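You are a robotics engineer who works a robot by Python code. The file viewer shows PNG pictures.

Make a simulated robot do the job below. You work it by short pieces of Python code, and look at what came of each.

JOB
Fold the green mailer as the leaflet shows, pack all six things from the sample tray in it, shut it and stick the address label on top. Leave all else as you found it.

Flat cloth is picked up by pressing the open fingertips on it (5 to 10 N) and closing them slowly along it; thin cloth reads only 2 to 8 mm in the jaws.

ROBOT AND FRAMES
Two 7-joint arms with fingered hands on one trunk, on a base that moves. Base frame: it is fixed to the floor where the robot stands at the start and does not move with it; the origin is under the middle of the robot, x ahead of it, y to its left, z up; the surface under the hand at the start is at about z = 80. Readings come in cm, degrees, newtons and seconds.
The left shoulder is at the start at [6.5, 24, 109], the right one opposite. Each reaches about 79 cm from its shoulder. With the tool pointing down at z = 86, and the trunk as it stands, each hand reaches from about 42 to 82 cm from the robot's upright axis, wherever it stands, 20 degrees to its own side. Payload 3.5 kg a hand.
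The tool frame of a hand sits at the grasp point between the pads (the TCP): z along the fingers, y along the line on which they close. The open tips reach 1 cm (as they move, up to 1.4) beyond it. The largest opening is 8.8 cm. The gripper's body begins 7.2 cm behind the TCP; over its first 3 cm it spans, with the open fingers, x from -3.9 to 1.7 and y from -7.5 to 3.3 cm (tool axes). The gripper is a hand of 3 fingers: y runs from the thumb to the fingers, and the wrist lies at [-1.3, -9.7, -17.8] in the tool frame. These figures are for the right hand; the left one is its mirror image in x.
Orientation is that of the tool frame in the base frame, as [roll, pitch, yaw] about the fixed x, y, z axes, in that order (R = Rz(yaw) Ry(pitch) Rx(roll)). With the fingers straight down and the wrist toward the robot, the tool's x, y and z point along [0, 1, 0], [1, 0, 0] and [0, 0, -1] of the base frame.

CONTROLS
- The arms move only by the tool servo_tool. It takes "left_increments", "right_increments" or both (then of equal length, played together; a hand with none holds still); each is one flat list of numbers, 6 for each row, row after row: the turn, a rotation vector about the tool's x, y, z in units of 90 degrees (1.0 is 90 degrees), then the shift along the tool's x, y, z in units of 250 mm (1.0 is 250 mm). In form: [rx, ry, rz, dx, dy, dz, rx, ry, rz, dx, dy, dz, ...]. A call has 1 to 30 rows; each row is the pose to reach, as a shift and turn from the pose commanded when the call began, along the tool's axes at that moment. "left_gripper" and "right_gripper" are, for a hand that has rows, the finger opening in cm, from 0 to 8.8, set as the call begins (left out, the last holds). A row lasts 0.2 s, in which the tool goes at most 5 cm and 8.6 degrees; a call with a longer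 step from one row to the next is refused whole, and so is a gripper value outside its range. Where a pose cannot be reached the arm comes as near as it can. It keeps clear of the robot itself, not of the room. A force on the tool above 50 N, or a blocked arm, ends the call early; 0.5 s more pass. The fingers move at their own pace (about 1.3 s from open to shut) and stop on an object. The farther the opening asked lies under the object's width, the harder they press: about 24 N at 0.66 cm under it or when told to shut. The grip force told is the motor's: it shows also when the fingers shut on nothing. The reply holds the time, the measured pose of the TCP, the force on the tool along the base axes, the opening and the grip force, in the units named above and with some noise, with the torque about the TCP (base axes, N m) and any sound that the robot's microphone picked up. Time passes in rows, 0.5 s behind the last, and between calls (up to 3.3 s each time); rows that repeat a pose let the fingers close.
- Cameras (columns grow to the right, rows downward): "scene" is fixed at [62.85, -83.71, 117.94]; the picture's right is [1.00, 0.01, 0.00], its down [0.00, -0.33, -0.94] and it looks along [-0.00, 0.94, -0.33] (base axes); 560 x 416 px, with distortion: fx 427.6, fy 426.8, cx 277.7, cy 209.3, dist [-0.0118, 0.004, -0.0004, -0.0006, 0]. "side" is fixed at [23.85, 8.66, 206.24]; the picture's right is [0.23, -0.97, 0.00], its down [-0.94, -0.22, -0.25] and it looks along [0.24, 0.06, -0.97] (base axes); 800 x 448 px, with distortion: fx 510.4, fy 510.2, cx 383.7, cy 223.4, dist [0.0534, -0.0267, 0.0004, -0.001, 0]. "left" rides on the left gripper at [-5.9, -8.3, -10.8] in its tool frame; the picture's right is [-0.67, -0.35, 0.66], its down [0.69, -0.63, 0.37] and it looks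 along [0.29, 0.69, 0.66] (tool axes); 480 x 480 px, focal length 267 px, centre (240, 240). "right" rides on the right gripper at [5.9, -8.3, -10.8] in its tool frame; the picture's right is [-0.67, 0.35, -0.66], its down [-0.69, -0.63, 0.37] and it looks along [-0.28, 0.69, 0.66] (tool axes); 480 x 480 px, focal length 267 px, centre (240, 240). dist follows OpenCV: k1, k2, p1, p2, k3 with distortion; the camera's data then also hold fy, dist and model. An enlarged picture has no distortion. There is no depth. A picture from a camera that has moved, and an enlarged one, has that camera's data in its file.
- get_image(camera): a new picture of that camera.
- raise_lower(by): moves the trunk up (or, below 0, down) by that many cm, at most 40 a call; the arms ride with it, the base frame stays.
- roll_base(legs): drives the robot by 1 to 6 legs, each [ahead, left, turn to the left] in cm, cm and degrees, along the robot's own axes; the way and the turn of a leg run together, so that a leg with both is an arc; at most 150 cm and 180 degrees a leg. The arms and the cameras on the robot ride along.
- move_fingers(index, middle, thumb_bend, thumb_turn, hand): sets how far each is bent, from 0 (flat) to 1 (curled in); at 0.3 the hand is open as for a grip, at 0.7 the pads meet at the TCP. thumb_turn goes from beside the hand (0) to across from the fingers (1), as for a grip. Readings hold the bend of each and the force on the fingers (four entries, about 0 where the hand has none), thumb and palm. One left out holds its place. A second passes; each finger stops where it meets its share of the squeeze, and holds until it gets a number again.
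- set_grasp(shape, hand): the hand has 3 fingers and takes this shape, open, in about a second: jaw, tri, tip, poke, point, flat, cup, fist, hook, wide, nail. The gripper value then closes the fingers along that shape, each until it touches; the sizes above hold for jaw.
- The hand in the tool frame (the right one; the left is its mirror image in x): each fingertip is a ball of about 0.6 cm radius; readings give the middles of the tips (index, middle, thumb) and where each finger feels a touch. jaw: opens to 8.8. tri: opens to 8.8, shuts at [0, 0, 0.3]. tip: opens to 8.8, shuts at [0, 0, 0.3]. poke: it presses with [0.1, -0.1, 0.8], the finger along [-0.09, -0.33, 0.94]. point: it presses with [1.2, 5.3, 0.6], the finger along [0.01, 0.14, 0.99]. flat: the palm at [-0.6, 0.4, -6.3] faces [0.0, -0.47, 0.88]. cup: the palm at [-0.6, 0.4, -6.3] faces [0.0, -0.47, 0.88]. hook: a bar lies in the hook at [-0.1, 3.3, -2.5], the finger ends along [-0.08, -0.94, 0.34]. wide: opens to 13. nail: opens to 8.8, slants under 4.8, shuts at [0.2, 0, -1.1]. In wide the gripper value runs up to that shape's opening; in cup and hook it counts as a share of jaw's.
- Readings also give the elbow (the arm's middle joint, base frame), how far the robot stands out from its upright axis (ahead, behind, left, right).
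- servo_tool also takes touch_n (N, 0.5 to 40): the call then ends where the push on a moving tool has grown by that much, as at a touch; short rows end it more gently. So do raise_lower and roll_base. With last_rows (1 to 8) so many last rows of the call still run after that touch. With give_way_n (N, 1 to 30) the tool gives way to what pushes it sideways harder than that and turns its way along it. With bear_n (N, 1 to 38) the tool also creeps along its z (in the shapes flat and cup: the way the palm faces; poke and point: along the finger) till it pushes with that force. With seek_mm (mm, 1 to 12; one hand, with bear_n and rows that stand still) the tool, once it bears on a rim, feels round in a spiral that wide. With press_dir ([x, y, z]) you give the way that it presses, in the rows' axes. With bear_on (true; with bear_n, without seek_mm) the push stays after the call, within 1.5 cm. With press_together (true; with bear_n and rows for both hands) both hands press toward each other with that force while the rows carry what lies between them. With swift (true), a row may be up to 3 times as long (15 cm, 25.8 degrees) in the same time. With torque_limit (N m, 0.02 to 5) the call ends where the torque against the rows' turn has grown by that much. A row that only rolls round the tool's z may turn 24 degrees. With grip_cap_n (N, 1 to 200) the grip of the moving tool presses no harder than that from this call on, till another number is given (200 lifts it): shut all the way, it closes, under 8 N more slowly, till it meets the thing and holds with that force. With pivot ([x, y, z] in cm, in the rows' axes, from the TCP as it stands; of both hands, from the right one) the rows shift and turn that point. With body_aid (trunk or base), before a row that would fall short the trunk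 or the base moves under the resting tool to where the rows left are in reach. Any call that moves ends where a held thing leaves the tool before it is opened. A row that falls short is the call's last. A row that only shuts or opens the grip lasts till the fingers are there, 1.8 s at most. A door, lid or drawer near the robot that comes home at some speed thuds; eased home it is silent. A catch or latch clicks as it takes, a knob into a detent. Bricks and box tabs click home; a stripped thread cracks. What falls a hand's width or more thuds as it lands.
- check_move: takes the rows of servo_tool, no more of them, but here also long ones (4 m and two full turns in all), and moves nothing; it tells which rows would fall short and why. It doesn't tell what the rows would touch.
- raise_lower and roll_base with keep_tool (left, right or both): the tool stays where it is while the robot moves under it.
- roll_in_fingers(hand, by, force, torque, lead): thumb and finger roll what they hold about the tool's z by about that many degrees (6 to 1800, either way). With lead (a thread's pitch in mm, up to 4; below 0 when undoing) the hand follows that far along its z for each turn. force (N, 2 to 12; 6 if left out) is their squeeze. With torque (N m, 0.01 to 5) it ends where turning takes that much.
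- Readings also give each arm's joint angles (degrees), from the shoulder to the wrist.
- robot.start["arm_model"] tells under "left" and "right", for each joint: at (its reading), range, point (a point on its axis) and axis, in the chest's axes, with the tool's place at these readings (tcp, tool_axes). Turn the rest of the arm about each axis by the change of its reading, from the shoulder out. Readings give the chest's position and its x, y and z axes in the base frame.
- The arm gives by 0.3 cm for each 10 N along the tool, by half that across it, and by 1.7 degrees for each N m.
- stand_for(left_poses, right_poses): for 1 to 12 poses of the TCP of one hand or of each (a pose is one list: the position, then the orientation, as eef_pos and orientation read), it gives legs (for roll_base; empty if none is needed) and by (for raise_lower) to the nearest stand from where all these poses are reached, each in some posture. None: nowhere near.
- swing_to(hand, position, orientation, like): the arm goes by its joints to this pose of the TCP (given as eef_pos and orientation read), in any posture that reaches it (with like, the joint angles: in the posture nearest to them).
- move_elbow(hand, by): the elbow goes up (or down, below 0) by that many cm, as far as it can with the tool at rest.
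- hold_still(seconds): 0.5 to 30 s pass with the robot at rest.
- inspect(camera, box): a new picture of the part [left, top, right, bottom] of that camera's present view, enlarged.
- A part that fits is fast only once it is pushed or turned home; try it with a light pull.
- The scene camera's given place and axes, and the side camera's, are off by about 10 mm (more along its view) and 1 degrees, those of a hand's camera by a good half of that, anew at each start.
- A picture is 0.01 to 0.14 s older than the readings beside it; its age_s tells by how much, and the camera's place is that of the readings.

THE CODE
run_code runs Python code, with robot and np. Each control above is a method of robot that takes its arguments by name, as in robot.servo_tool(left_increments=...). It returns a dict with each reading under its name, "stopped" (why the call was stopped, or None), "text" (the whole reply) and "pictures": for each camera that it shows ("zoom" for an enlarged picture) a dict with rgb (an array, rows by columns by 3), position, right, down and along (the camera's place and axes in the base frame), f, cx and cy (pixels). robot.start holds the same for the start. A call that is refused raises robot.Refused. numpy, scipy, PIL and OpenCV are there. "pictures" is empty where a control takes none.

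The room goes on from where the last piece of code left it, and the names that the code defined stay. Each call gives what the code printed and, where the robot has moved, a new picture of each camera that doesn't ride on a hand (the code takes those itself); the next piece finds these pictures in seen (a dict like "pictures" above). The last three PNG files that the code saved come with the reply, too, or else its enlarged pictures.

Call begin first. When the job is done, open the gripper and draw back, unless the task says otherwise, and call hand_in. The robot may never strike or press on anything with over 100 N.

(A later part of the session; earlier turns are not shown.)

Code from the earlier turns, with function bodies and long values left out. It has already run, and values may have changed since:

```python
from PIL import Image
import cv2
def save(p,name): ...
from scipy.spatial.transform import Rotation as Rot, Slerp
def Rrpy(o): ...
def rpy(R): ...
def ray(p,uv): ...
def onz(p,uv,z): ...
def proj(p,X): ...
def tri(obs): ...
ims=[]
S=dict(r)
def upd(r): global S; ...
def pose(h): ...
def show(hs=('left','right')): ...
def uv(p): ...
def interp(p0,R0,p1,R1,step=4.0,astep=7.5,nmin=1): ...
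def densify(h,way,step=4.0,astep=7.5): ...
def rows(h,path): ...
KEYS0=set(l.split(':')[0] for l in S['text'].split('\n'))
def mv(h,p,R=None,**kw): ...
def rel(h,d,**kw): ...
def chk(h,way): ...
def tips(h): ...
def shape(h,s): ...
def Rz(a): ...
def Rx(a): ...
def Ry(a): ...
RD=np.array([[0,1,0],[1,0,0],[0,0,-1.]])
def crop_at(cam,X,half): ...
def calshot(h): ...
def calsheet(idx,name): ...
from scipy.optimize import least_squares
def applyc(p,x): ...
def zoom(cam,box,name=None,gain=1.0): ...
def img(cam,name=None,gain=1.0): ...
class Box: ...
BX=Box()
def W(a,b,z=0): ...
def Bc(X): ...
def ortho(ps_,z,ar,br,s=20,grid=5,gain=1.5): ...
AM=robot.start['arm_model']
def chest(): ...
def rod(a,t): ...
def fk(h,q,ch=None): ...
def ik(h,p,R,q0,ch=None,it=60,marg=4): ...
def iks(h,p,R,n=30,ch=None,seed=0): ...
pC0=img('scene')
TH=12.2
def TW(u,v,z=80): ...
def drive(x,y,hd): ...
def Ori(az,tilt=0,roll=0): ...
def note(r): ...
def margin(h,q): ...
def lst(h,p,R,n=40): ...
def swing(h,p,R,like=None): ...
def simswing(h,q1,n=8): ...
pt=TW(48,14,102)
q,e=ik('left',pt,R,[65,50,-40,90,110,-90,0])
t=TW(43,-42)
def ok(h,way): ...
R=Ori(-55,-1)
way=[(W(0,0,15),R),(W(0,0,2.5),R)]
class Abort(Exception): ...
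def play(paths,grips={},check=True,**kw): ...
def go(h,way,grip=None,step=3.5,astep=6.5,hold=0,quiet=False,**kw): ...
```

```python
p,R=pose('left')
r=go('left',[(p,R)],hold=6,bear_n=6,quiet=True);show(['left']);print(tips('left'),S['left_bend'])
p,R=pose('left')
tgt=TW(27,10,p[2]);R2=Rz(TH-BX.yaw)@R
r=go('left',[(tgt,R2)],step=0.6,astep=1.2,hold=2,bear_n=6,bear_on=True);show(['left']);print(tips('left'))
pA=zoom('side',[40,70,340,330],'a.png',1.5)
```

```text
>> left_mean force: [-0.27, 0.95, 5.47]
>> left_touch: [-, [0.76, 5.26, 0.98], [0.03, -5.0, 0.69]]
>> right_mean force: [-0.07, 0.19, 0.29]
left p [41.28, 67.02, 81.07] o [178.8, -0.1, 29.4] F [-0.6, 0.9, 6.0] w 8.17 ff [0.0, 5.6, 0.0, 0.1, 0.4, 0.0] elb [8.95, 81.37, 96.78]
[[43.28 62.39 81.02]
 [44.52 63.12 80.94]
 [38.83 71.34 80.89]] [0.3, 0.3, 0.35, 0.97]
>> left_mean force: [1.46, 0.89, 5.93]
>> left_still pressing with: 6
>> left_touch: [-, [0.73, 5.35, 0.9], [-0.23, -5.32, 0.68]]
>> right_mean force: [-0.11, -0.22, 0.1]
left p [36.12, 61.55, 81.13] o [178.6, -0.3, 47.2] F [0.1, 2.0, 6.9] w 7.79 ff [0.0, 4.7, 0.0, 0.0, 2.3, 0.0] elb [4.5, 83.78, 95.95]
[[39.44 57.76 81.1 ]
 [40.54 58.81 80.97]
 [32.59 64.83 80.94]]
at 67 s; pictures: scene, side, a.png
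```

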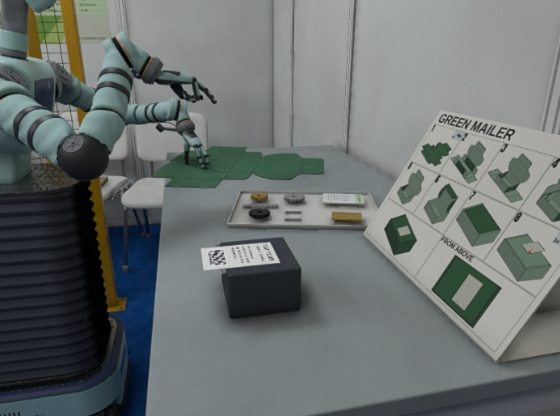

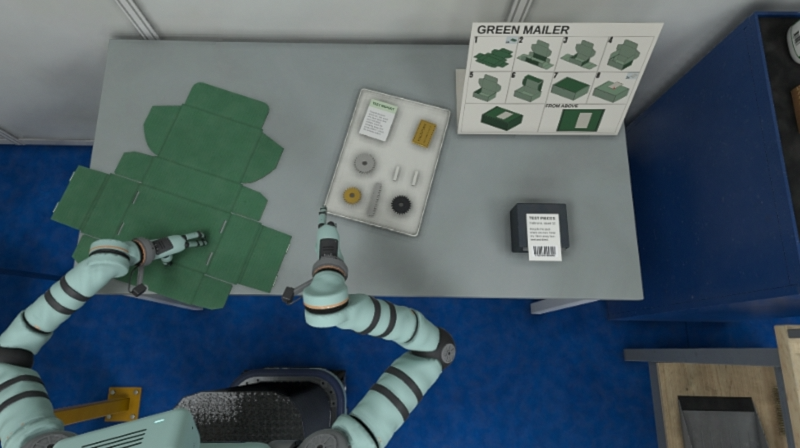

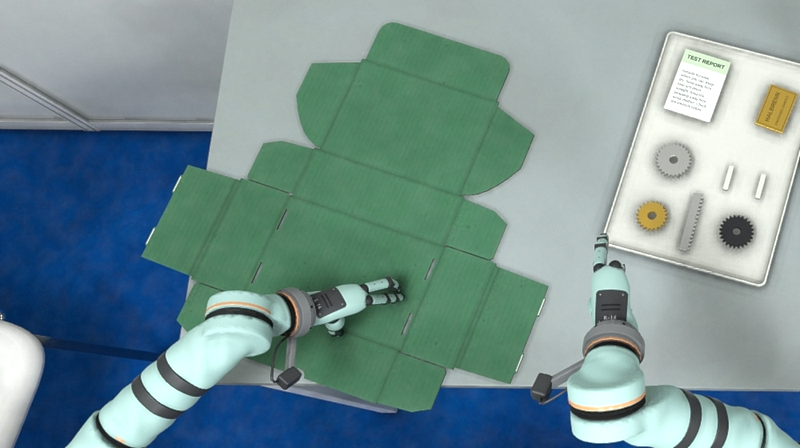

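```python
rel('left',[0,0,3])
shape('left','wide');print(S['left_fingertips'],S['left_grip_width'],S['left_bend'])
mv('left',W(0,0,3),Ori(-60,0),grip=13);print(S['left_fingertips'],S['left_grip_width'],S['left_bend'],tips('left'))
zoom('scene',[150,100,250,185],'a.png',1.4)
img('left','b.png')
```

```text
OFF left 0.41 0.7
[[-0.44, 6.98, -1.06], [0.9, 6.95, -0.94], [0.02, -7.04, -1.22]] 12.77 [0.14, 0.16, 0.0, 1.0]
[[-0.43, 7.06, -1.27], [0.93, 7.09, -1.08], [-0.02, -7.04, -1.28]] 13.02 [0.13, 0.15, 0.0, 1.0] [[44.21 60.48 84.22]
 [45.46 61.02 84.02]
 [38.73 73.48 84.18]]
at 73 s; pictures: scene, side, a.png, b.png
```

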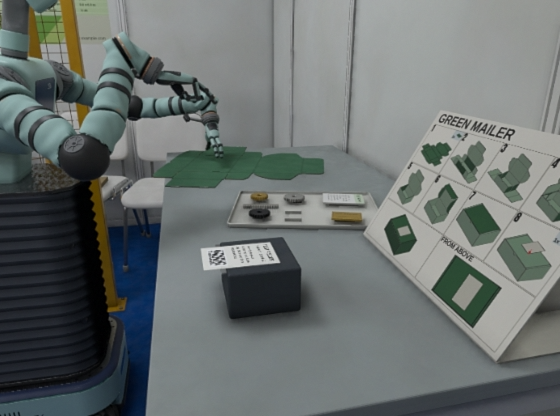

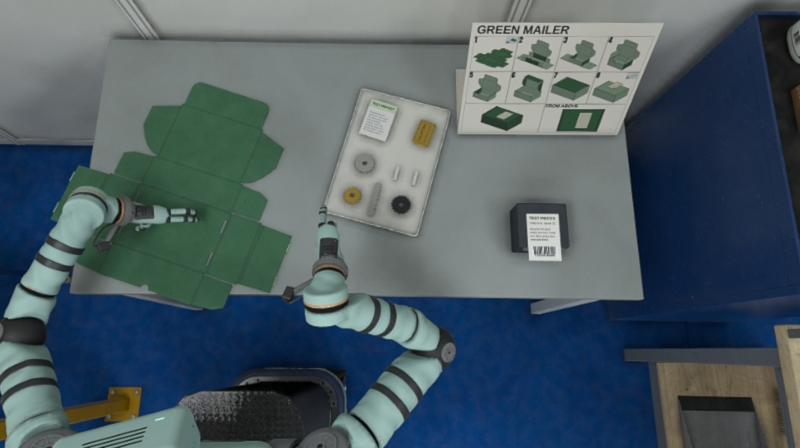

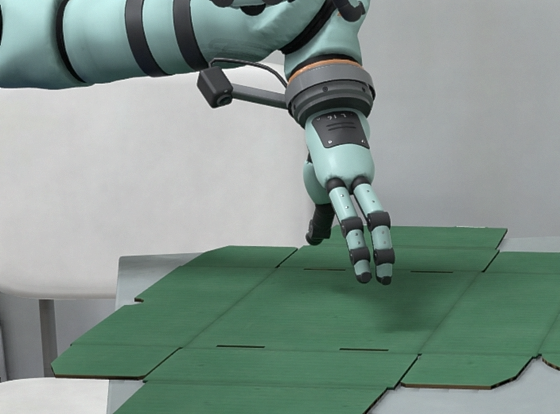

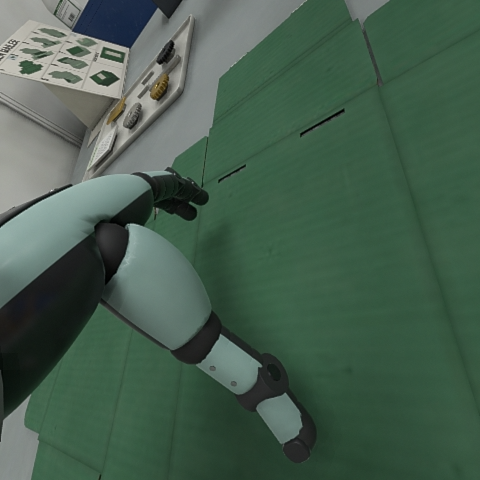

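```python
R=Ori(-60,-0.5)
mv('left',W(0,0,0.2),R)
r=go('left',[pose('left')],hold=14,bear_n=5,quiet=True);show(['left']);print(tips('left'),S['left_bend'])
p,R=pose('left')
r=go('left',[(p+np.array([-1.8,-1.8,0]),R)],step=0.4,hold=0,bear_n=5,bear_on=True);show(['left']);print(tips('left'))
pA=zoom('side',[40,70,340,330],'a.png',1.5)
```

```text
>> left_mean force: [-0.52, 0.86, 3.79]
>> left_touch: [-, [0.8, 7.51, -0.63], [-0.11, -7.13, -0.82]]
>> right_mean force: [0.0, 0.01, -0.09]
left p [41.24, 66.97, 79.64] o [179.2, -0.4, 24.6] F [-0.8, 0.2, 5.2] w 13.01 ff [0.0, 3.6, 0.1, 0.0, 1.6, 0.1] elb [9.52, 80.88, 96.64]
[[43.77 60.38 81.01]
 [45.03 60.86 80.95]
 [38.28 73.37 80.82]] [0.13, 0.15, 0.0, 1.0]
>> left_still pressing with: 5
>> left_touch: [-, [0.74, 7.43, -0.51], [-0.12, -7.18, -0.81]]
left p [39.49, 65.02, 79.6] o [179.1, -0.3, 24.8] F [1.2, 0.6, 5.5] w 12.97 ff [0.0, 4.4, 0.1, 0.0, 1.0, 0.1] elb [8.52, 81.69, 95.94]
[[42.05 58.45 80.98]
 [43.2  59.02 80.78]
 [36.42 71.46 80.77]]
at 79 s; pictures: scene, side, a.png
```

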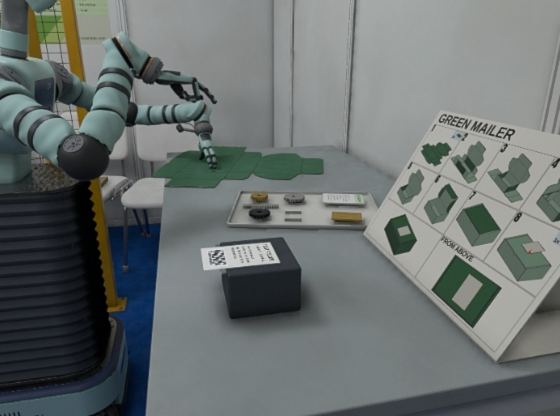

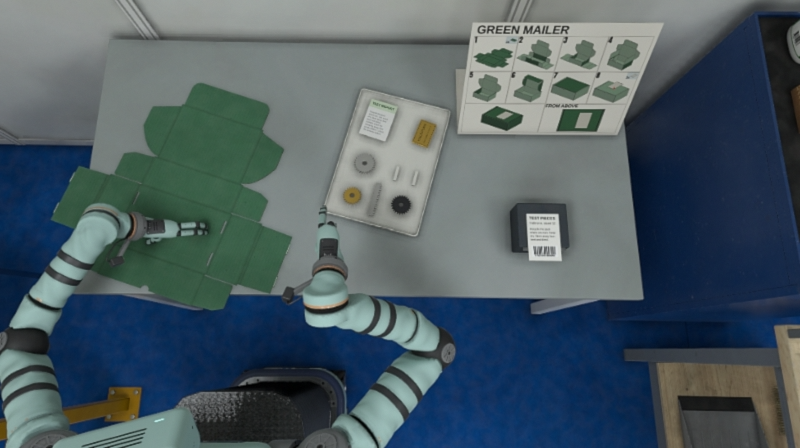

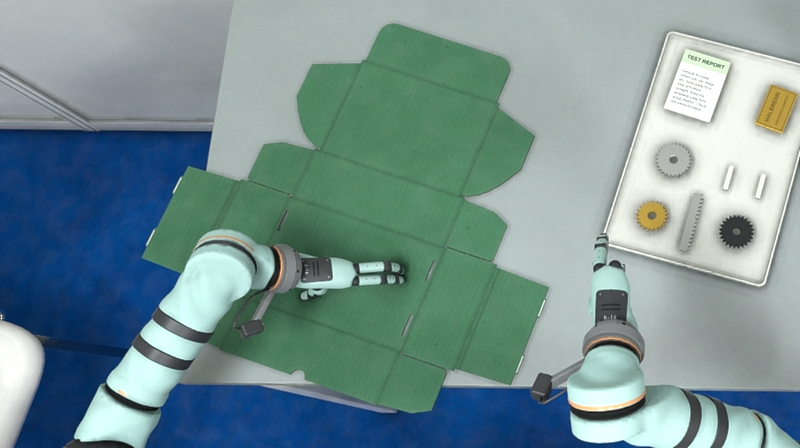

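```python
rel('left',[0,0,8])
shape('left','point')
TIP={h:np.array(S[h+'_fingertips'][0]) for h in AM};print(TIP)
def tp(h,X,R): return (np.array(X,float)-R@TIP[h],R)
RL=Ori(-15,-25);RR=Ori(35,-25)
def both(wl,wr,step=3.5,astep=6.5,hold=0,**kw):
    def dn(h,way,ns):
        p,R=pose(h);out=[]
        for w,n in zip(way,ns):
            out+=interp(p,R,np.array(w[0],float),w[1],1e9,1e9,n);p,R=np.array(w[0],float),w[1]
        return out
    ns=[]
    pl,Rl=pose('left');pr,Rr=pose('right')
    for a,b in zip(wl,wr):
        ns.append(max(len(interp(pl,Rl,np.array(a[0]),a[1],step,astep)),len(interp(pr,Rr,np.array(b[0]),b[1],step,astep))))
        pl,Rl=a;pr,Rr=b
    L=dn('left',wl,ns);Rr_=dn('right',wr,ns)
    return play({'left':L+[L[-1]]*hold,'right':Rr_+[Rr_[-1]]*hold},**kw)
both([tp('left',W(4,8,10),RL),tp('left',W(4,8,1.4),RL)],[tp('right',W(4,-9,12),RR),tp('right',W(4,-9,1.4),RR)])
show();print(Bc(tips('left')[0]),Bc(tips('right')[0]))
dn=RL.T@np.array([0,0,-1.])
both([pose('left')],[pose('right')],hold=12,bear_n=4,press_dir=[float(x) for x in dn],bear_on=True)
show();print(Bc(tips('left')[0]),Bc(tips('right')[0]),S['left_fingertips'][0],S['right_fingertips'][0])
```

```text
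{'left': array([-1.12,  5.44,  0.06]), 'right': array([1.17, 5.33, 0.01])}
left p [42.05, 77.44, 79.08] o [154.7, 0.0, 69.7] F [0.6, -0.9, -0.6] w 0.02 ff [0.1, 0.0, 0.1, 0.0, 0.0, 0.0] elb [-2.07, 84.21, 91.6]
right p [40.88, 54.33, 79.24] o [154.9, 0.1, 119.6] F [0.5, 1.0, 0.6] w 0.0 ff [0.0, 0.1, 0.0, 0.0, 0.1, 0.1] elb [25.41, 16.39, 90.29]
[4.01 8.1  1.35] [ 4.01 -8.96  1.49]
>> left_mean force: [0.71, 0.26, 2.98]
>> left_still pressing with: 4
>> left_touch: [[-1.15, 4.84, 0.53], -, [-1.34, 0.44, -1.65]]
>> right_mean force: [-0.2, 0.49, 2.54]
>> right_still pressing with: 4
>> right_touch: [[1.1, 5.04, 0.51], -, [1.43, 0.51, -1.67]]
left p [41.82, 77.4, 78.67] o [154.6, 0.2, 69.7] F [1.0, 0.0, 4.9] w 8.04 ff [1.0, 0.2, 0.1, 0.1, 4.1, 0.0] elb [-2.01, 83.69, 91.45]
right p [40.94, 54.24, 78.5] o [154.9, 0.1, 119.6] F [-0.1, 0.9, 4.8] w 8.08 ff [0.5, 0.0, 0.0, 0.0, 4.8, 0.0] elb [25.37, 16.04, 89.99]
[3.61 8.11 0.83] [ 4.03 -9.16  0.67] [-1.12, 5.06, 0.02] [1.1, 5.2, 0.04]
at 89 s; pictures: scene, side
```

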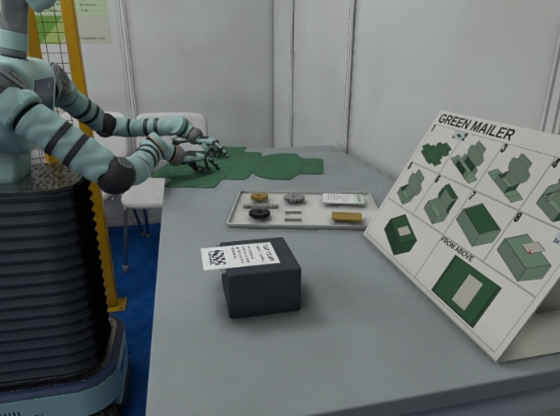

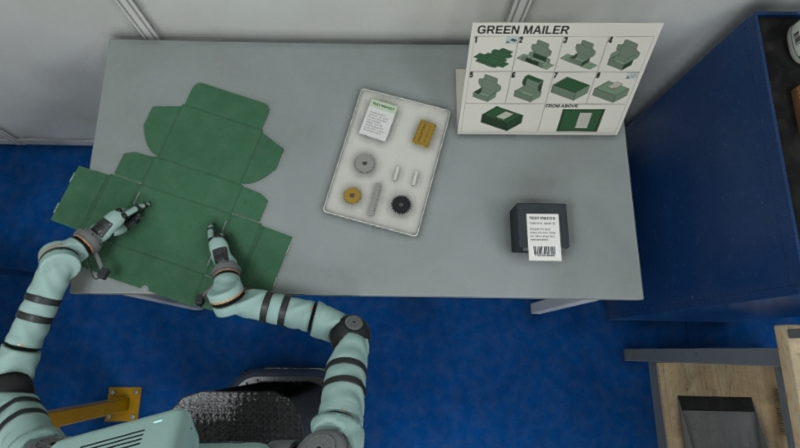

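```python
RL=Ori(-15,-17);RR=Ori(35,-17)
both([tp('left',W(4,8,2),pose('left')[1]),tp('left',W(4,8,1.3),RL)],[tp('right',W(4,-9,2),pose('right')[1]),tp('right',W(4,-9,1.3),RR)])
dn=[float(x) for x in RL.T@np.array([0,0,-1.])]
both([pose('left')],[pose('right')],hold=10,bear_n=4,press_dir=dn,bear_on=True)
show();print(Bc(tips('left')[0]),Bc(tips('right')[0]),S['left_fingertips'][0],S['right_fingertips'][0])
d=np.array([-1.8,-1.8,0])
both([(pose('left')[0]+d,pose('left')[1])],[(pose('right')[0]+d,pose('right')[1])],step=0.4,bear_n=4,press_dir=dn,bear_on=True)
show();print(Bc(tips('left')[0]),Bc(tips('right')[0]))
pA=zoom('side',[40,70,340,330],'a.png',1.5)
```

```text
>> left_mean force: [-0.32, 0.3, 2.69]
>> left_still pressing with: 4
>> left_touch: [[-1.16, 5.15, 0.32], -, -]
>> right_mean force: [-0.15, 0.05, 2.05]
>> right_still pressing with: 4
>> right_touch: [[1.13, 5.23, 0.34], -, -]
left p [41.74, 77.55, 79.05] o [162.8, -0.1, 69.7] F [-0.7, 0.7, 3.8] w 0.01 ff [4.8, 0.0, 0.0, 0.0, 0.0, 0.0] elb [-0.42, 84.56, 93.7]
right p [40.57, 54.26, 79.03] o [162.7, 0.0, 119.6] F [0.8, 0.1, 4.4] w 0.0 ff [4.5, 0.0, 0.0, 0.1, 0.0, 0.0] elb [25.39, 17.4, 90.38]
[4.07 8.02 0.57] [ 3.97 -8.91  0.57] [-1.19, 5.39, 0.07] [1.15, 5.36, 0.06]
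>> left_still pressing with: 4
>> left_touch: [[-1.12, 5.1, 0.42], -, -]
>> right_still pressing with: 4
>> right_touch: [[1.21, 5.1, 0.33], -, -]
left p [40.07, 75.78, 79.18] o [162.7, -0.1, 69.8] F [1.5, 1.2, 5.7] w 8.03 ff [4.5, 0.1, 0.0, 0.0, 0.0, 0.1] elb [-2.07, 84.95, 93.25]
right p [38.75, 52.52, 79.09] o [162.7, -0.1, 119.5] F [0.5, 1.4, 6.2] w 8.05 ff [5.3, 0.0, 0.1, 0.1, 0.1, 0.0] elb [24.4, 15.58, 89.42]
[2.38 6.22 0.69] [  2.24 -10.86   0.63]
at 95 s; pictures: scene, side, a.png
```

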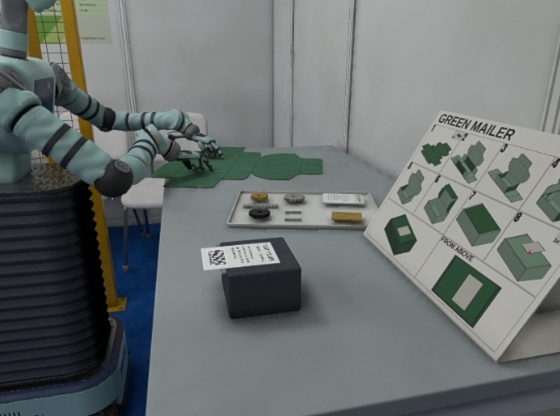

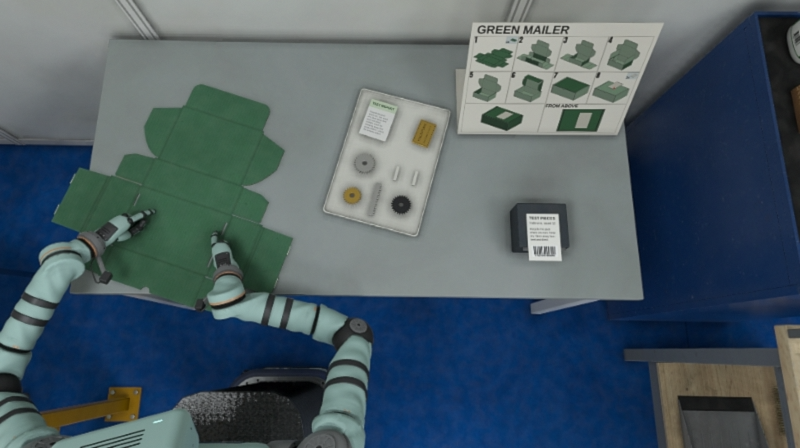

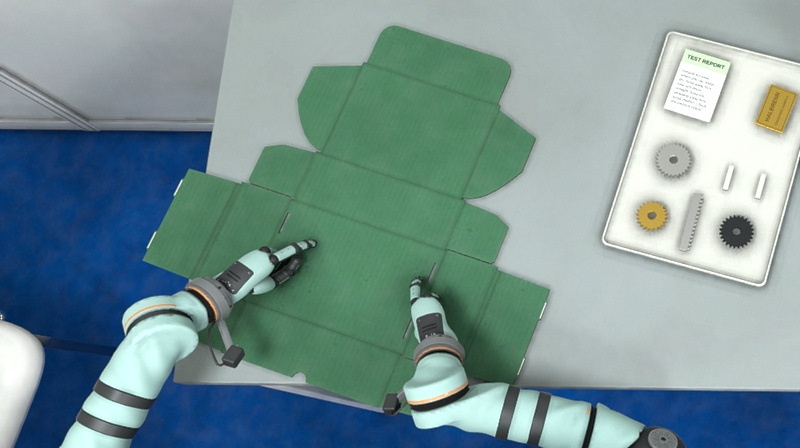

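```python
ANG=dict(f=0,fl=0,fr=0,k=0,kl=0,kr=0,l=0,t=0,dl=0,dr=0,sl=0,sr=0,pl=0,pr=0,il=0,ir=0)
def hinge(T,pt,ax,deg):
    Q=rod(np.array(ax,float),np.radians(deg));pt=np.array(pt,float)
    R,t=T;return (R@Q,t+R@(pt-Q@pt))
HZ=0.15
def panels(A):
    I=(np.eye(3),np.array([0,0,HZ]));P={}
    def add(n,T,pts): P[n]=np.array([T[0]@np.array([a,b,0.])+T[1] for a,b in pts]); P['T_'+n]=T
    add('base',I,[(-8.15,12.5),(8.15,12.5),(8.15,-12.5),(-8.15,-12.5)])
    F=hinge(I,(-8.15,0,0),(0,1,0),A['f']);add('f',F,[(-8.15,12.3),(-16.15,12.3),(-16.15,-12.3),(-8.15,-12.3)])
    K=hinge(I,(8.15,0,0),(0,-1,0),A['k']);add('k',K,[(8.15,12.3),(16.25,12.3),(16.25,-12.3),(8.15,-12.3)])
    L=hinge(K,(16.25,0,0),(0,-1,0),A['l']);add('l',L,[(16.25,11.45),(32.1,11.45),(32.1,-11.45),(16.25,-11.45)])
    Tk=hinge(L,(32.1,0,0),(0,-1,0),A['t']);add('t',Tk,[(32.1,10.95),(37.6,10.95),(39.0,10.3),(39.6,8.9),(39.6,-8.9),(39.0,-10.3),(37.6,-10.95),(32.1,-10.95)])
    for s,n in ((1,'l'),(-1,'r')):
        E=hinge(F,(0,12.3*s,0),(s,0,0),A['f'+n]);add('f'+n,E,[(-8.4,12.3*s),(-8.4,20*s),(-14.4,20*s),(-15.55,17.5*s),(-15.95,12.3*s)])
        E=hinge(K,(0,12.3*s,0),(s,0,0),A['k'+n]);add('k'+n,E,[(8.4,12.3*s),(8.4,20*s),(14.4,20*s),(15.6,17.5*s),(16.0,12.3*s)])
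        D=hinge(L,(0,11.45*s,0),(s,0,0),A['d'+n]);add('d'+n,D,[(16.45,11.45*s),(17.1,13.5*s),(18.4,15.2*s),(20.5,17*s),(23.2,18.6*s),(28.9,18.6*s),(31.5,11.45*s)])
        O=hinge(I,(0,12.5*s,0),(s,0,0),A['s'+n]);add('s'+n,O,[(-8.25,12.5*s),(-8.25,20.65*s),(8.25,20.65*s),(8.25,12.5*s)])
        Pp=hinge(O,(0,20.65*s,0),(s,0,0),A['p'+n]);add('p'+n,Pp,[(-7.85,20.65*s),(-7.85,21.3*s),(7.85,21.3*s),(7.85,20.65*s)])
        In=hinge(Pp,(0,21.3*s,0),(s,0,0),A['i'+n]);add('i'+n,In,[(-7.85,21.3*s),(-7.55,29.2*s),(7.55,29.2*s),(7.85,21.3*s)])
    return P
def toW(X): return np.array(X)@Rz(BX.yaw).T+BX.c
def overlay(p,name,A=None,gain=1.5,only=None,scale=1):
    im=np.clip(np.array(p['rgb'])*gain,0,255).astype(np.uint8).copy()
    if scale!=1: im=cv2.resize(im,None,fx=scale,fy=scale,interpolation=cv2.INTER_CUBIC)
    for n,v in panels(A or ANG).items():
        if n.startswith('T_') or (only and n not in only): continue
        X=toW(v)
        if ((X-p['position'])@p['along']).min()<2: continue
        u=(proj(p,X)+.5)*scale-.5
        cv2.polylines(im,[np.round(u*16).astype(np.int32)],True,(255,60,200),1,cv2.LINE_AA,4)
    if name: Image.fromarray(im).save(name)
    return im
def fit(obs,free=(),posefree=True,apply=True):
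    # obs: (picture, panel, vertex index, (u,v))
    c0=BX.c.copy();y0=BX.yaw;A0=dict(ANG)
    def f(x):
        A=dict(A0)
        for n,v in zip(free,x[3:]): A[n]=v
        P=panels(A);Rm=Rz(y0+x[2]);c=c0+np.array([x[0],x[1],0]);r=[]
        for p,n,i,q in obs:
            X=Rm@P[n][i]+c;dist=np.linalg.norm(X-p['position'])
            r+=list((proj(p,X)[0]-np.array(q))*dist/p['f'])
        return np.concatenate([r,x[:3]*(0.002 if posefree else 100),0.0005*(x[3:]-np.array([A0[n] for n in free]))])
    s=least_squares(f,np.array([0,0,0]+[A0[n] for n in free],float))
    print('d',s.x[:3],{n:round(v,1) for n,v in zip(free,s.x[3:])},'res cm',f(s.x)[:2*len(obs)])
    if apply:
        BX.c=c0+np.array([s.x[0],s.x[1],0]);BX.yaw=y0+s.x[2]
        for n,v in zip(free,s.x[3:]): ANG[n]=v
        print('box',BX.c,round(BX.yaw,2),'uv',uv(BX.c))
fit([(pA,'il',2,(191,169)),(pA,'il',1,(143,260)),(pA,'ir',2,(551,289)),(pA,'dl',5,(314,66)),(pA,'dr',5,(536,139))])
overlay(pA,'a.png')
```

```text
d [-0.44 -0.42 -0.35] {} res cm [-0.17 -0.11  0.09  0.02  0.02  0.09 -0.04  0.08  0.1  -0.08]
box [40.92 66.62 80.  ] -5.8 uv [23.06 15.89]
at 95 s; pictures: a.png
```

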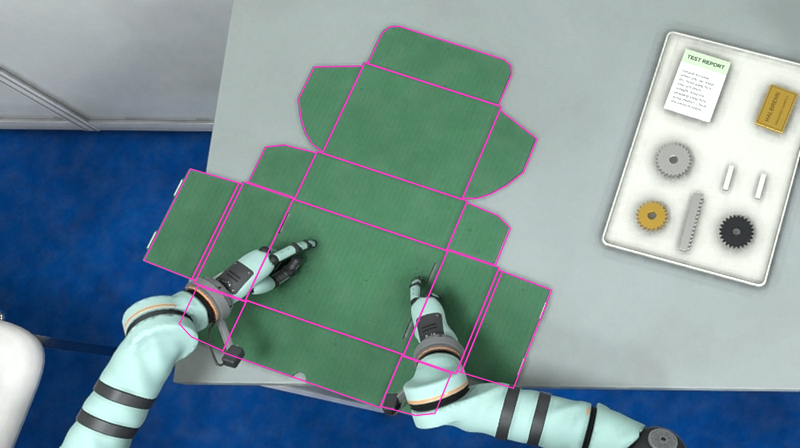

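```python
def note(r):
    for l in r['text'].split('\n'):
        k=l.split(':')[0]
        if k not in KEYS0 and 'joints allow' not in l and not any(w in k for w in ('mean force','still pressing','_touch','stopped in row')): print('>>',l)
both([(pose('left')[0]+[0,0,10],pose('left')[1])],[(pose('right')[0]+[0,0,10],pose('right')[1])])
t=TW(43,-50);drive(t[0],t[1],TH)
mv('right',*tp('right',W(-19,-12,8),Ori(25,-30)))
shape('left','wide')
R=Ori(-75,-0.5)
go('left',[(W(1,-3,8),R),(W(1,-3,0.2),R)],grip=13)
go('left',[pose('left')],hold=12,bear_n=12,bear_on=True,quiet=True)
show();print([Bc(x) for x in tips('left')])
def fw(th,r,b=-10.8,off=0.8):
    t=np.radians(th);return W(-8.15-r*np.cos(t)-off*np.sin(t),b,HZ+r*np.sin(t)-off*np.cos(t))
R0=Ori(25,-50)
way=[tp('right',W(-19,-11.5,3),R0),tp('right',W(-19,-11.5,-2),R0),tp('right',W(-15.2,-10.8,-2),R0)]
print(ok('right',way+[tp('right',fw(a,6.5),Ori(25,-50+a/5)) for a in (0,30,60,90,120)]))
```

```text
[-19.14, 33.98, 12.4] None
Traceback (most recent call last):
  File "code29", line 11, in <module>
    go('left',[(W(1,-3,8),R),(W(1,-3,0.2),R)],grip=13)
    ~~^^^^^^^^^^^^^^^^^^^^^^^^^^^^^^^^^^^^^^^^^^^^^^^^
  File "code22", line 20, in go
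    r=play({h:path},{h:grip},**kw)
  File "code22", line 9, in play
    if 'fall short' in t: raise Abort('of %d: '%len(idx)+t.split('fingertips')[0])
                          ^^^^^^^^^^^^^^^^^^^^^^^^^^^^^^^^^^^^^^^^^^^^^^^^^^^^^^^^
Abort: of 13: left hand would fall short: row 13 (row 13: the arm is stretched; short by 2.6 cm and 0.0 degrees; the last pose is in reach with the trunk moved by -10.0 cm; with body_aid the robot looks for a place from which the rows are in reach)
left
at 100 s; pictures: scene, side
```

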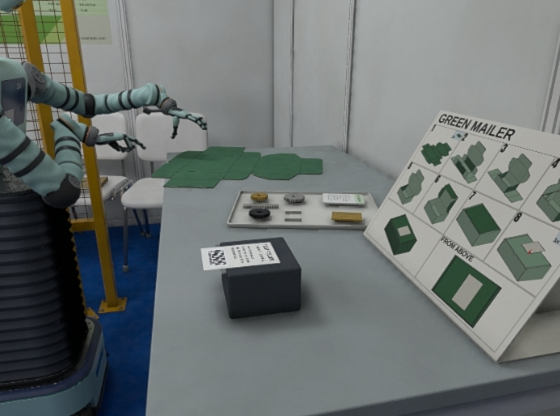

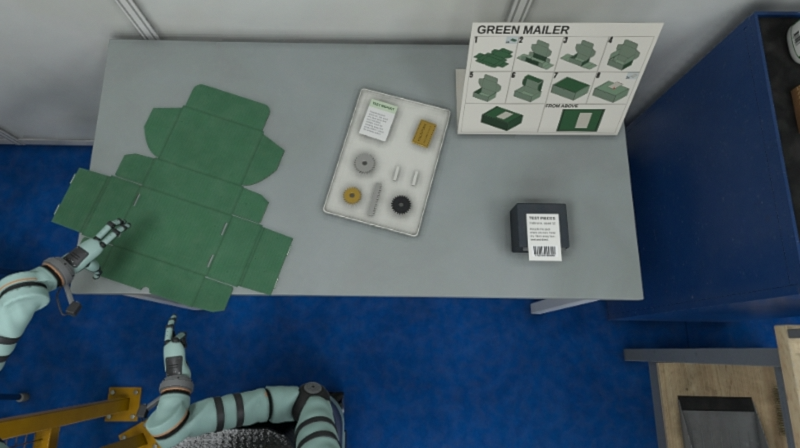

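```python
t=TW(43,-46);drive(t[0],t[1],TH)
mv('right',*tp('right',W(-19,-12,8),Ori(25,-30)))
R=Ori(-65,-0.5)
go('left',[(W(1,-3,8),R),(W(1,-3,0.2),R)],grip=13)
go('left',[pose('left')],hold=12,bear_n=12,bear_on=True,quiet=True)
show();print([Bc(x) for x in tips('left')])
def fw(th,r,b=-10.8,off=0.8):
    t=np.radians(th);return W(-8.15-r*np.cos(t)-off*np.sin(t),b,HZ+r*np.sin(t)-off*np.cos(t))
for az,tl in ((25,-50),(35,-45),(25,-40),(45,-40)):
    R0=Ori(az,tl)
    way=[tp('right',W(-19,-11.5,3),R0),tp('right',W(-19,-11.5,-2),R0),tp('right',W(-15.2,-10.8,-2),R0)]
    print(az,tl,ok('right',way+[tp('right',fw(a,6.5),Ori(az,tl+a/6)) for a in (0,30,60,90,120)]))
```

```text
[-16.11, 33.22, 12.3] None
left p [41.76, 63.47, 79.5] o [179.1, -0.5, 19.4] F [-0.8, 2.1, 13.4] w 12.99 ff [0.1, 7.4, 0.1, 0.0, 5.5, 0.0] elb [10.59, 74.85, 97.74]
right p [16.67, 54.12, 85.54] o [150.0, 0.1, 109.1] F [1.1, 0.0, 0.0] w 8.05 ff [0.0, 0.0, 0.0, 0.1, 0.1, 0.1] elb [11.48, 23.11, 84.43]
[array([ 3.62, -9.61,  0.86]), array([ 5.  , -9.17,  0.84]), array([-1.87,  3.44,  0.71])]
25 -50 True
35 -45 True
25 -40 True
45 -40 True
at 108 s; pictures: scene, side
```

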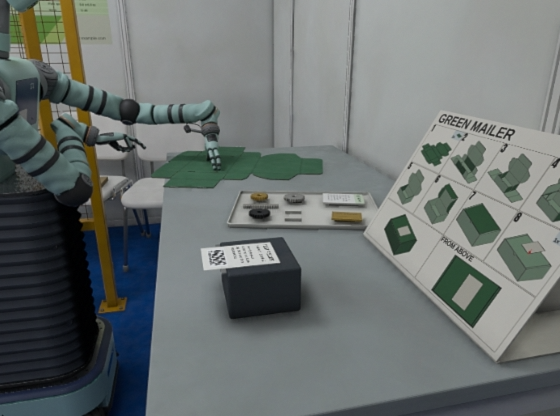

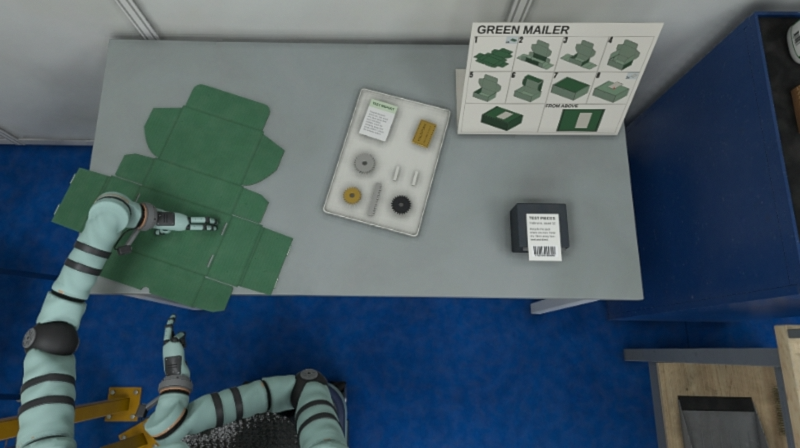

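```python
R0=Ori(28,-48)
go('right',[tp('right',W(-19,-11.5,3),R0),tp('right',W(-19,-11.5,-1.8),R0),tp('right',W(-15.1,-10.8,-1.8),R0)],step=2)
print(Bc(tips('right')[0]))
def mf(h):
    return np.array(S.get(h+'_mean force',S[h+'_contact_force']))
def rep(h,tag=''):
    print(tag,'tip',Bc(tips(h)[0]),'F',Rz(-BX.yaw)@mf(h),'ff',S[h+'_finger forces'],'touch',S.get(h+'_touch'))
for a,r_ in ((0,7),(10,7),(20,6.8),(30,6.6),(45,6.5)):
    go('right',[tp('right',fw(a,r_),Ori(28,-48+a/6))],step=0.6,hold=3);rep('right',a)
p=zoom('scene',[120,110,260,215]);ANG['f']=45;overlay(p,'a.png')
p=zoom('side',[60,170,300,340]);overlay(p,'b.png')
```

```text
[-14.93 -10.77  -2.03]
0 tip [-15.2 -10.8  -0.8] F [-0.74  0.28 -0.92] ff [1.4, 0.0, 0.0, 0.0, 0.0, 0.0] touch [[0.96, 5.46, -1.83], None, None]
10 tip [-15.23 -11.02   0.42] F [-0.78 -0.54 -3.06] ff [3.1, 0.0, 0.0, 0.1, 0.0, 0.0] touch [[1.01, 5.49, -1.8], None, None]
20 tip [-14.84 -10.52   1.86] F [-1.81 -1.41 -3.17] ff [3.3, 0.0, 0.0, 0.0, 0.1, 0.0] touch [[0.99, 5.44, -1.72], None, None]
30 tip [-14.41 -10.87   2.65] F [-3.53 -0.05 -3.26] ff [4.1, 0.1, 0.0, 0.0, 0.1, 0.1] touch [[0.98, 5.6, -1.83], None, None]
45 tip [-13.53 -11.05   4.16] F [-2.69 -0.55 -3.04] ff [3.9, 0.0, 0.0, 0.0, 0.1, 0.0] touch [[0.9, 5.7, -1.53], None, None]
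at 120 s; pictures: scene, side, a.png, b.png
```

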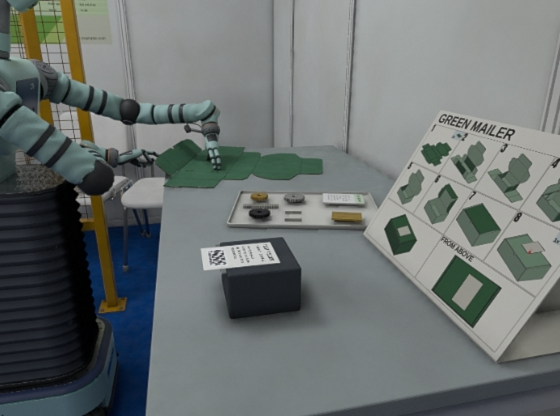

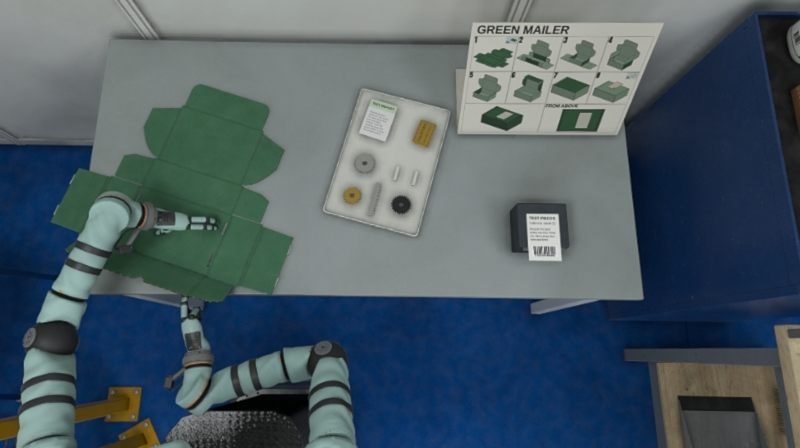

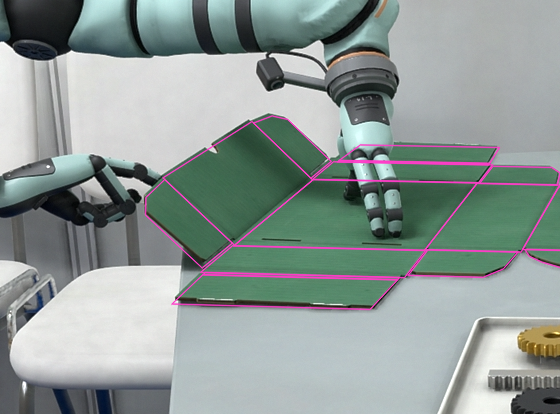

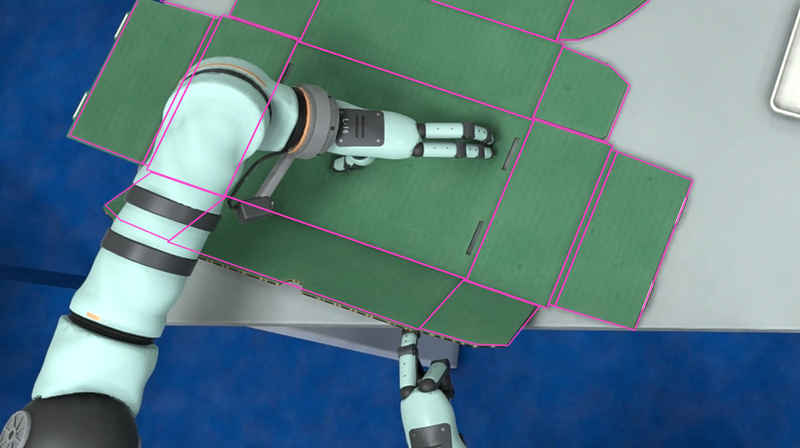

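```python
for a,r_ in ((60,6.4),(75,6.3),(90,6.3)):
    go('right',[tp('right',fw(a,r_),Ori(28,-48+a/6))],step=0.6,hold=3);rep('right',a)
p=zoom('scene',[120,110,260,215]);ANG['f']=90;overlay(p,'a.png')
go('right',[tp('right',fw(70,6.3),Ori(28,-35)),tp('right',fw(45,6.6)+[-2,0,0],Ori(28,-35))],step=1,hold=3);rep('right')
p=zoom('scene',[120,110,260,215]);ANG['f']=70;overlay(p,'b.png')
```

```text
60 tip [-12.2  -10.84   5.23] F [-3.3  -0.94 -3.23] ff [4.4, 0.0, 0.0, 0.1, 0.0, 0.1] touch [[0.8, 5.76, -0.05], None, None]
75 tip [-10.71 -11.02   6.3 ] F [-3.59 -0.21 -2.86] ff [3.9, 0.1, 0.1, 0.0, 0.1, 0.0] touch [[1.06, 6.03, 0.27], None, None]
90 tip [ -8.86 -10.77   6.51] F [-2.79  0.11  0.47] ff [3.3, 0.0, 0.0, 0.0, 0.0, 0.0] touch [[0.82, 5.82, 0.4], None, None]
 tip [-15.31 -10.95   4.21] F [-0.12 -0.02  0.1 ] ff [0.0, 0.0, 0.0, 0.0, 0.1, 0.0] touch None
at 128 s; pictures: scene, side, a.png, b.png
```

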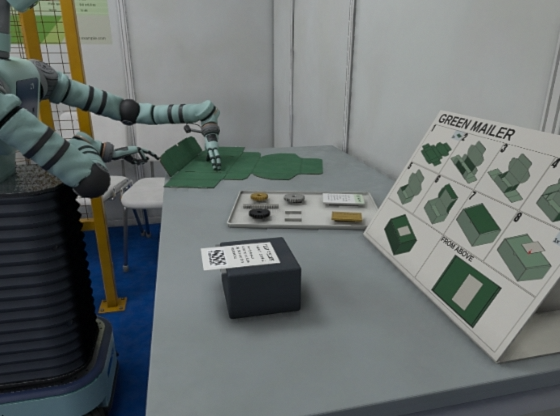

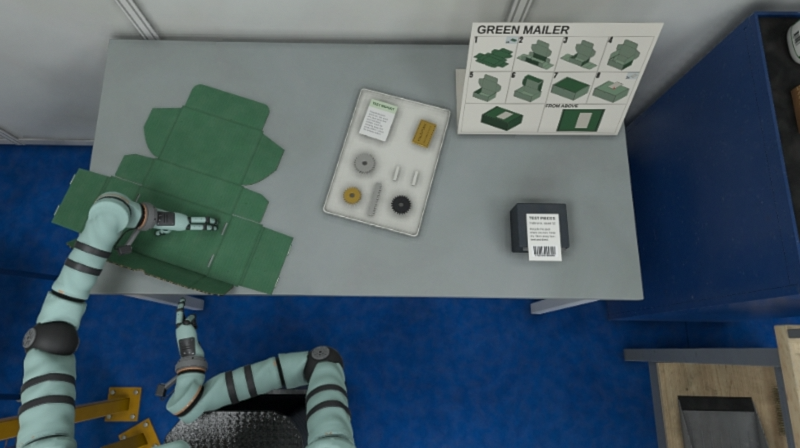

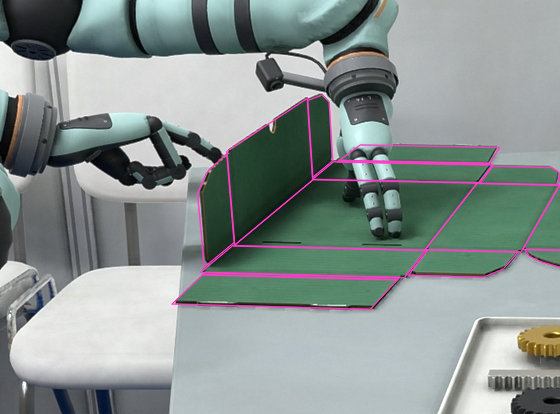

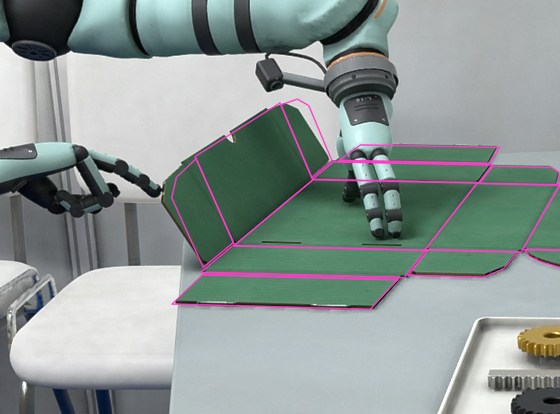

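```python
fit([(p,'fr',2,(162,195))],['f'],posefree=False)
def hold_wide(h,a,b,az,F=12,lift=2):
    R=Ori(az,-0.5)
    p0,R0=pose(h)
    go(h,[(p0+[0,0,lift],R0),(W(a,b,max(Bc(p0)[2]+lift,1.5)),R),(W(a,b,0.1),R)],grip=13)
    go(h,[pose(h)],hold=12,bear_n=F,bear_on=True,quiet=True)
    print('hold',[Bc(x) for x in tips(h)],S[h+'_finger forces'])
hold_wide('left',2.5,-2.5,-68)
go('right',[tp('right',fw(a,6.3,b=-8),Ori(25,-35+(a-50)/7)) for a in (50,65,80,90,100,110,120)],step=0.7,hold=4);rep('right',120)
p=zoom('scene',[120,110,260,215]);ANG['f']=120;overlay(p,'a.png')
go('right',[tp('right',fw(a,6.3,b=-8),Ori(25,-35+(a-50)/7)) for a in (110,95,80,65)],step=1,hold=4);rep('right')
p=zoom('scene',[120,110,260,215]);ANG['f']=90;overlay(p,'b.png')
```

```text
d [-0.  0. -0.] {'f': np.float64(64.3)} res cm [0.2  0.42]
box [40.92 66.62 80.  ] -5.8 uv [23.06 15.89]
OFF left 0.48 0.3
hold [array([ 4.74, -9.18,  0.94]), array([ 6.13, -8.79,  0.94]), array([-0.09,  4.22,  0.77])] [0.0, 8.4, 0.0, 0.0, 3.4, 0.0]
120 tip [-5.69 -8.14  6.45] F [-3.65 -0.2   0.38] ff [3.3, 0.1, 0.1, 0.1, 0.1, 0.1] touch [[0.81, 5.93, 0.38], None, None]
 tip [-11.41  -8.     5.16] F [-0.36 -0.28  0.11] ff [0.0, 0.1, 0.0, 0.0, 0.1, 0.0] touch None
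at 139 s; pictures: scene, side, a.png, b.png
```

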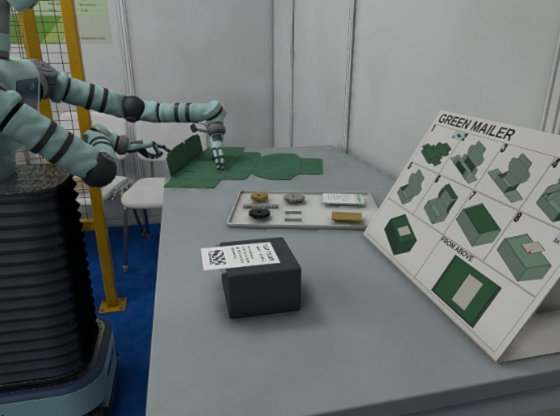

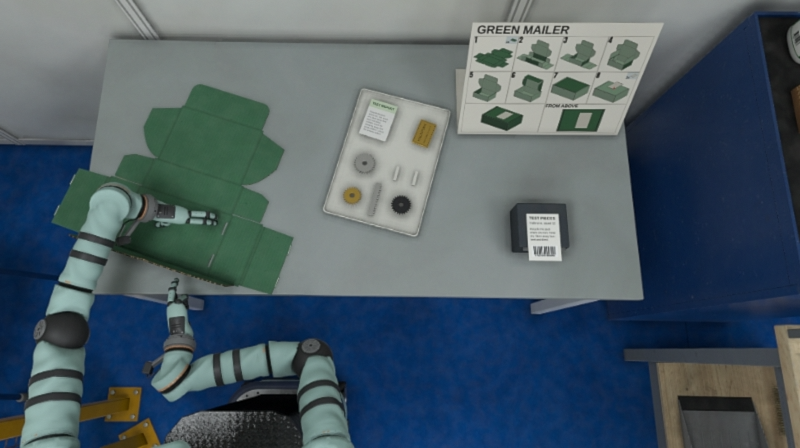

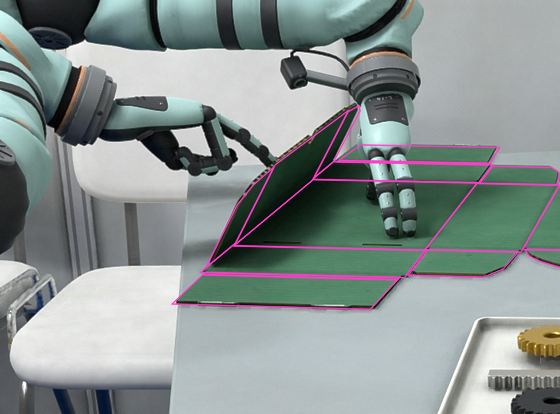

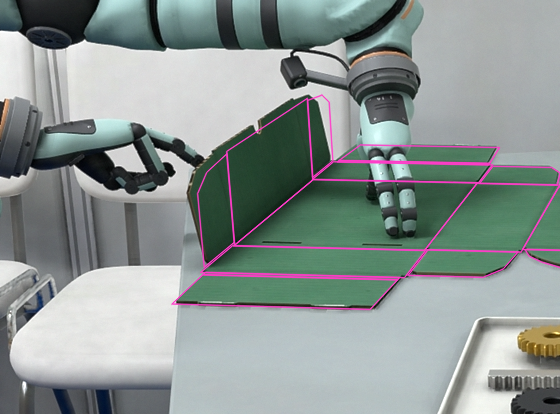

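```python
fit([(p,'fr',2,(188,197))],['f'],posefree=False)
go('right',[tp('right',fw(a,6.3,b=-6),Ori(25,-33+(a-50)/5)) for a in (70,80,90,100,110,120,127,132)],step=0.7,hold=4);rep('right',132)
p=zoom('scene',[120,110,260,215]);ANG['f']=132;overlay(p,'a.png')
go('right',[tp('right',fw(a,6.3,b=-6),Ori(25,-33+(a-50)/5)) for a in (120,110,95,80,65)],step=1,hold=4);rep('right')
p=zoom('scene',[120,110,260,215]);ANG['f']=90;overlay(p,'b.png')
```

```text
d [ 0. -0.  0.] {'f': np.float64(82.9)} res cm [-0.03 -0.28]
box [40.92 66.62 80.  ] -5.8 uv [23.06 15.89]
132 tip [-4.62 -6.01  5.6 ] F [-4.16  0.01  0.89] ff [4.1, 0.0, 0.0, 0.0, 0.1, 0.0] touch [[0.88, 5.79, 0.41], None, None]
 tip [-11.57  -6.13   5.29] F [-0.19  0.05  0.12] ff [0.0, 0.1, 0.0, 0.0, 0.0, 0.0] touch None
at 147 s; pictures: scene, side, a.png, b.png
```

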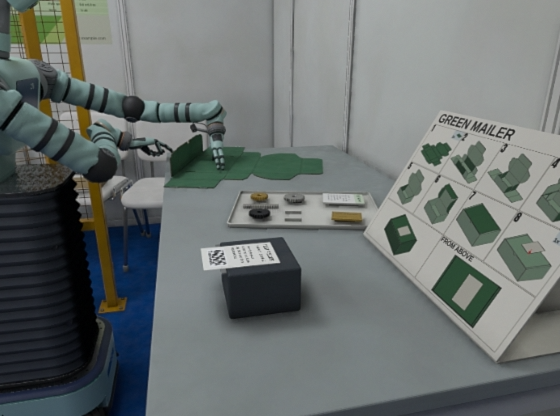

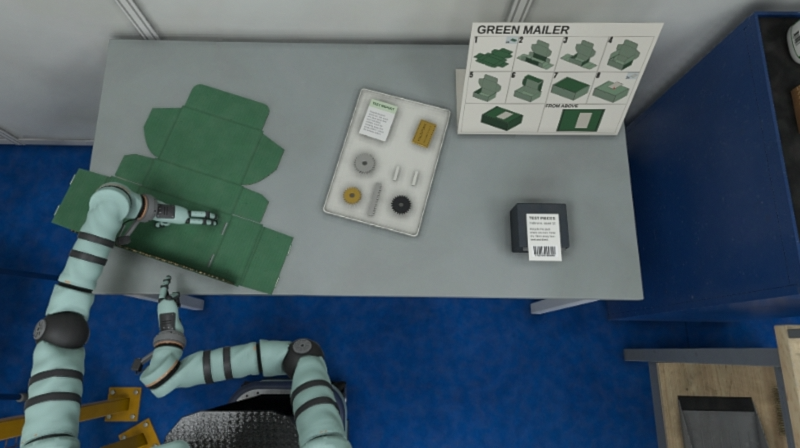

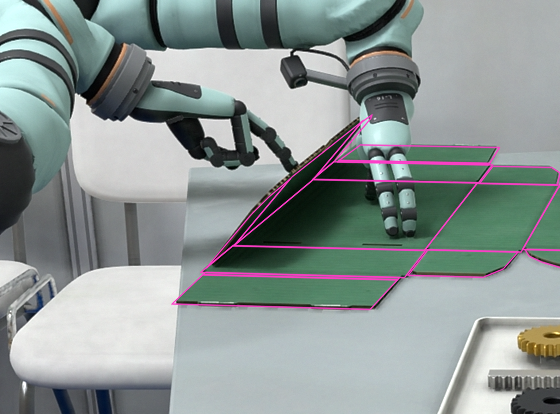

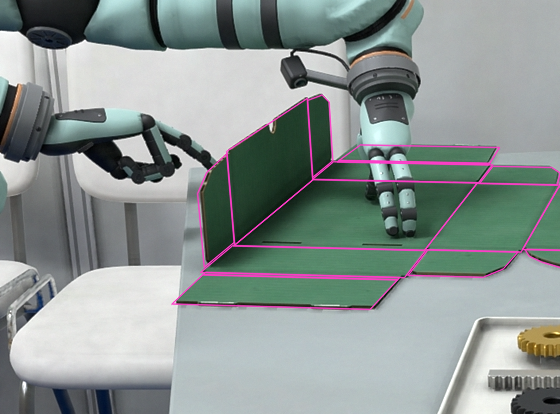

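```python
go('right',[tp('right',W(-16,-8,12),Ori(25,-25))])
shape('right','nail')
R=Rz(0)@RD
go('right',[(W(-12,-26,16),Ori(10,-10)),(W(0,-36,10),R)],grip=8.8)
ims=[]
for g in (4.5,3,1.5):
    go('right',[pose('right')],grip=g,hold=7)
    print(g,S['right_fingertips'],S['right_bend'],S['right_grip_width'])
    u=proj(pC0,pose('right')[0]+[0,0,2])[0]
    p=zoom('scene',[u[0]-46,u[1]-34,u[0]+46,u[1]+34]);im=np.clip(np.array(p['rgb'])*1.8,0,255).astype(np.uint8)
    for X in tips('right'):
        q=proj(p,X)[0];cv2.circle(im,(int(q[0]),int(q[1])),2,(255,0,0),-1)
    ims.append(im)
Image.fromarray(np.hstack(ims)).save('a.png')
```

```text
>> right hand out of reach, approached as far as the arm can: row 4 (row 4: the arm would meet the robot's body; short by 0.6 cm and 1.0 degrees)
Traceback (most recent call last):
  File "code35", line 5, in <module>
    go('right',[(W(-12,-26,16),Ori(10,-10)),(W(0,-36,10),R)],grip=8.8)
    ~~^^^^^^^^^^^^^^^^^^^^^^^^^^^^^^^^^^^^^^^^^^^^^^^^^^^^^^^^^^^^^^^^
  File "code22", line 20, in go
    r=play({h:path},{h:grip},**kw)
  File "code22", line 16, in play
    if 'out of reach' in r['text']: raise Abort('reach')
                                    ^^^^^^^^^^^^^^^^^^^^
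Abort: reach
at 150 s; pictures: scene, side
```

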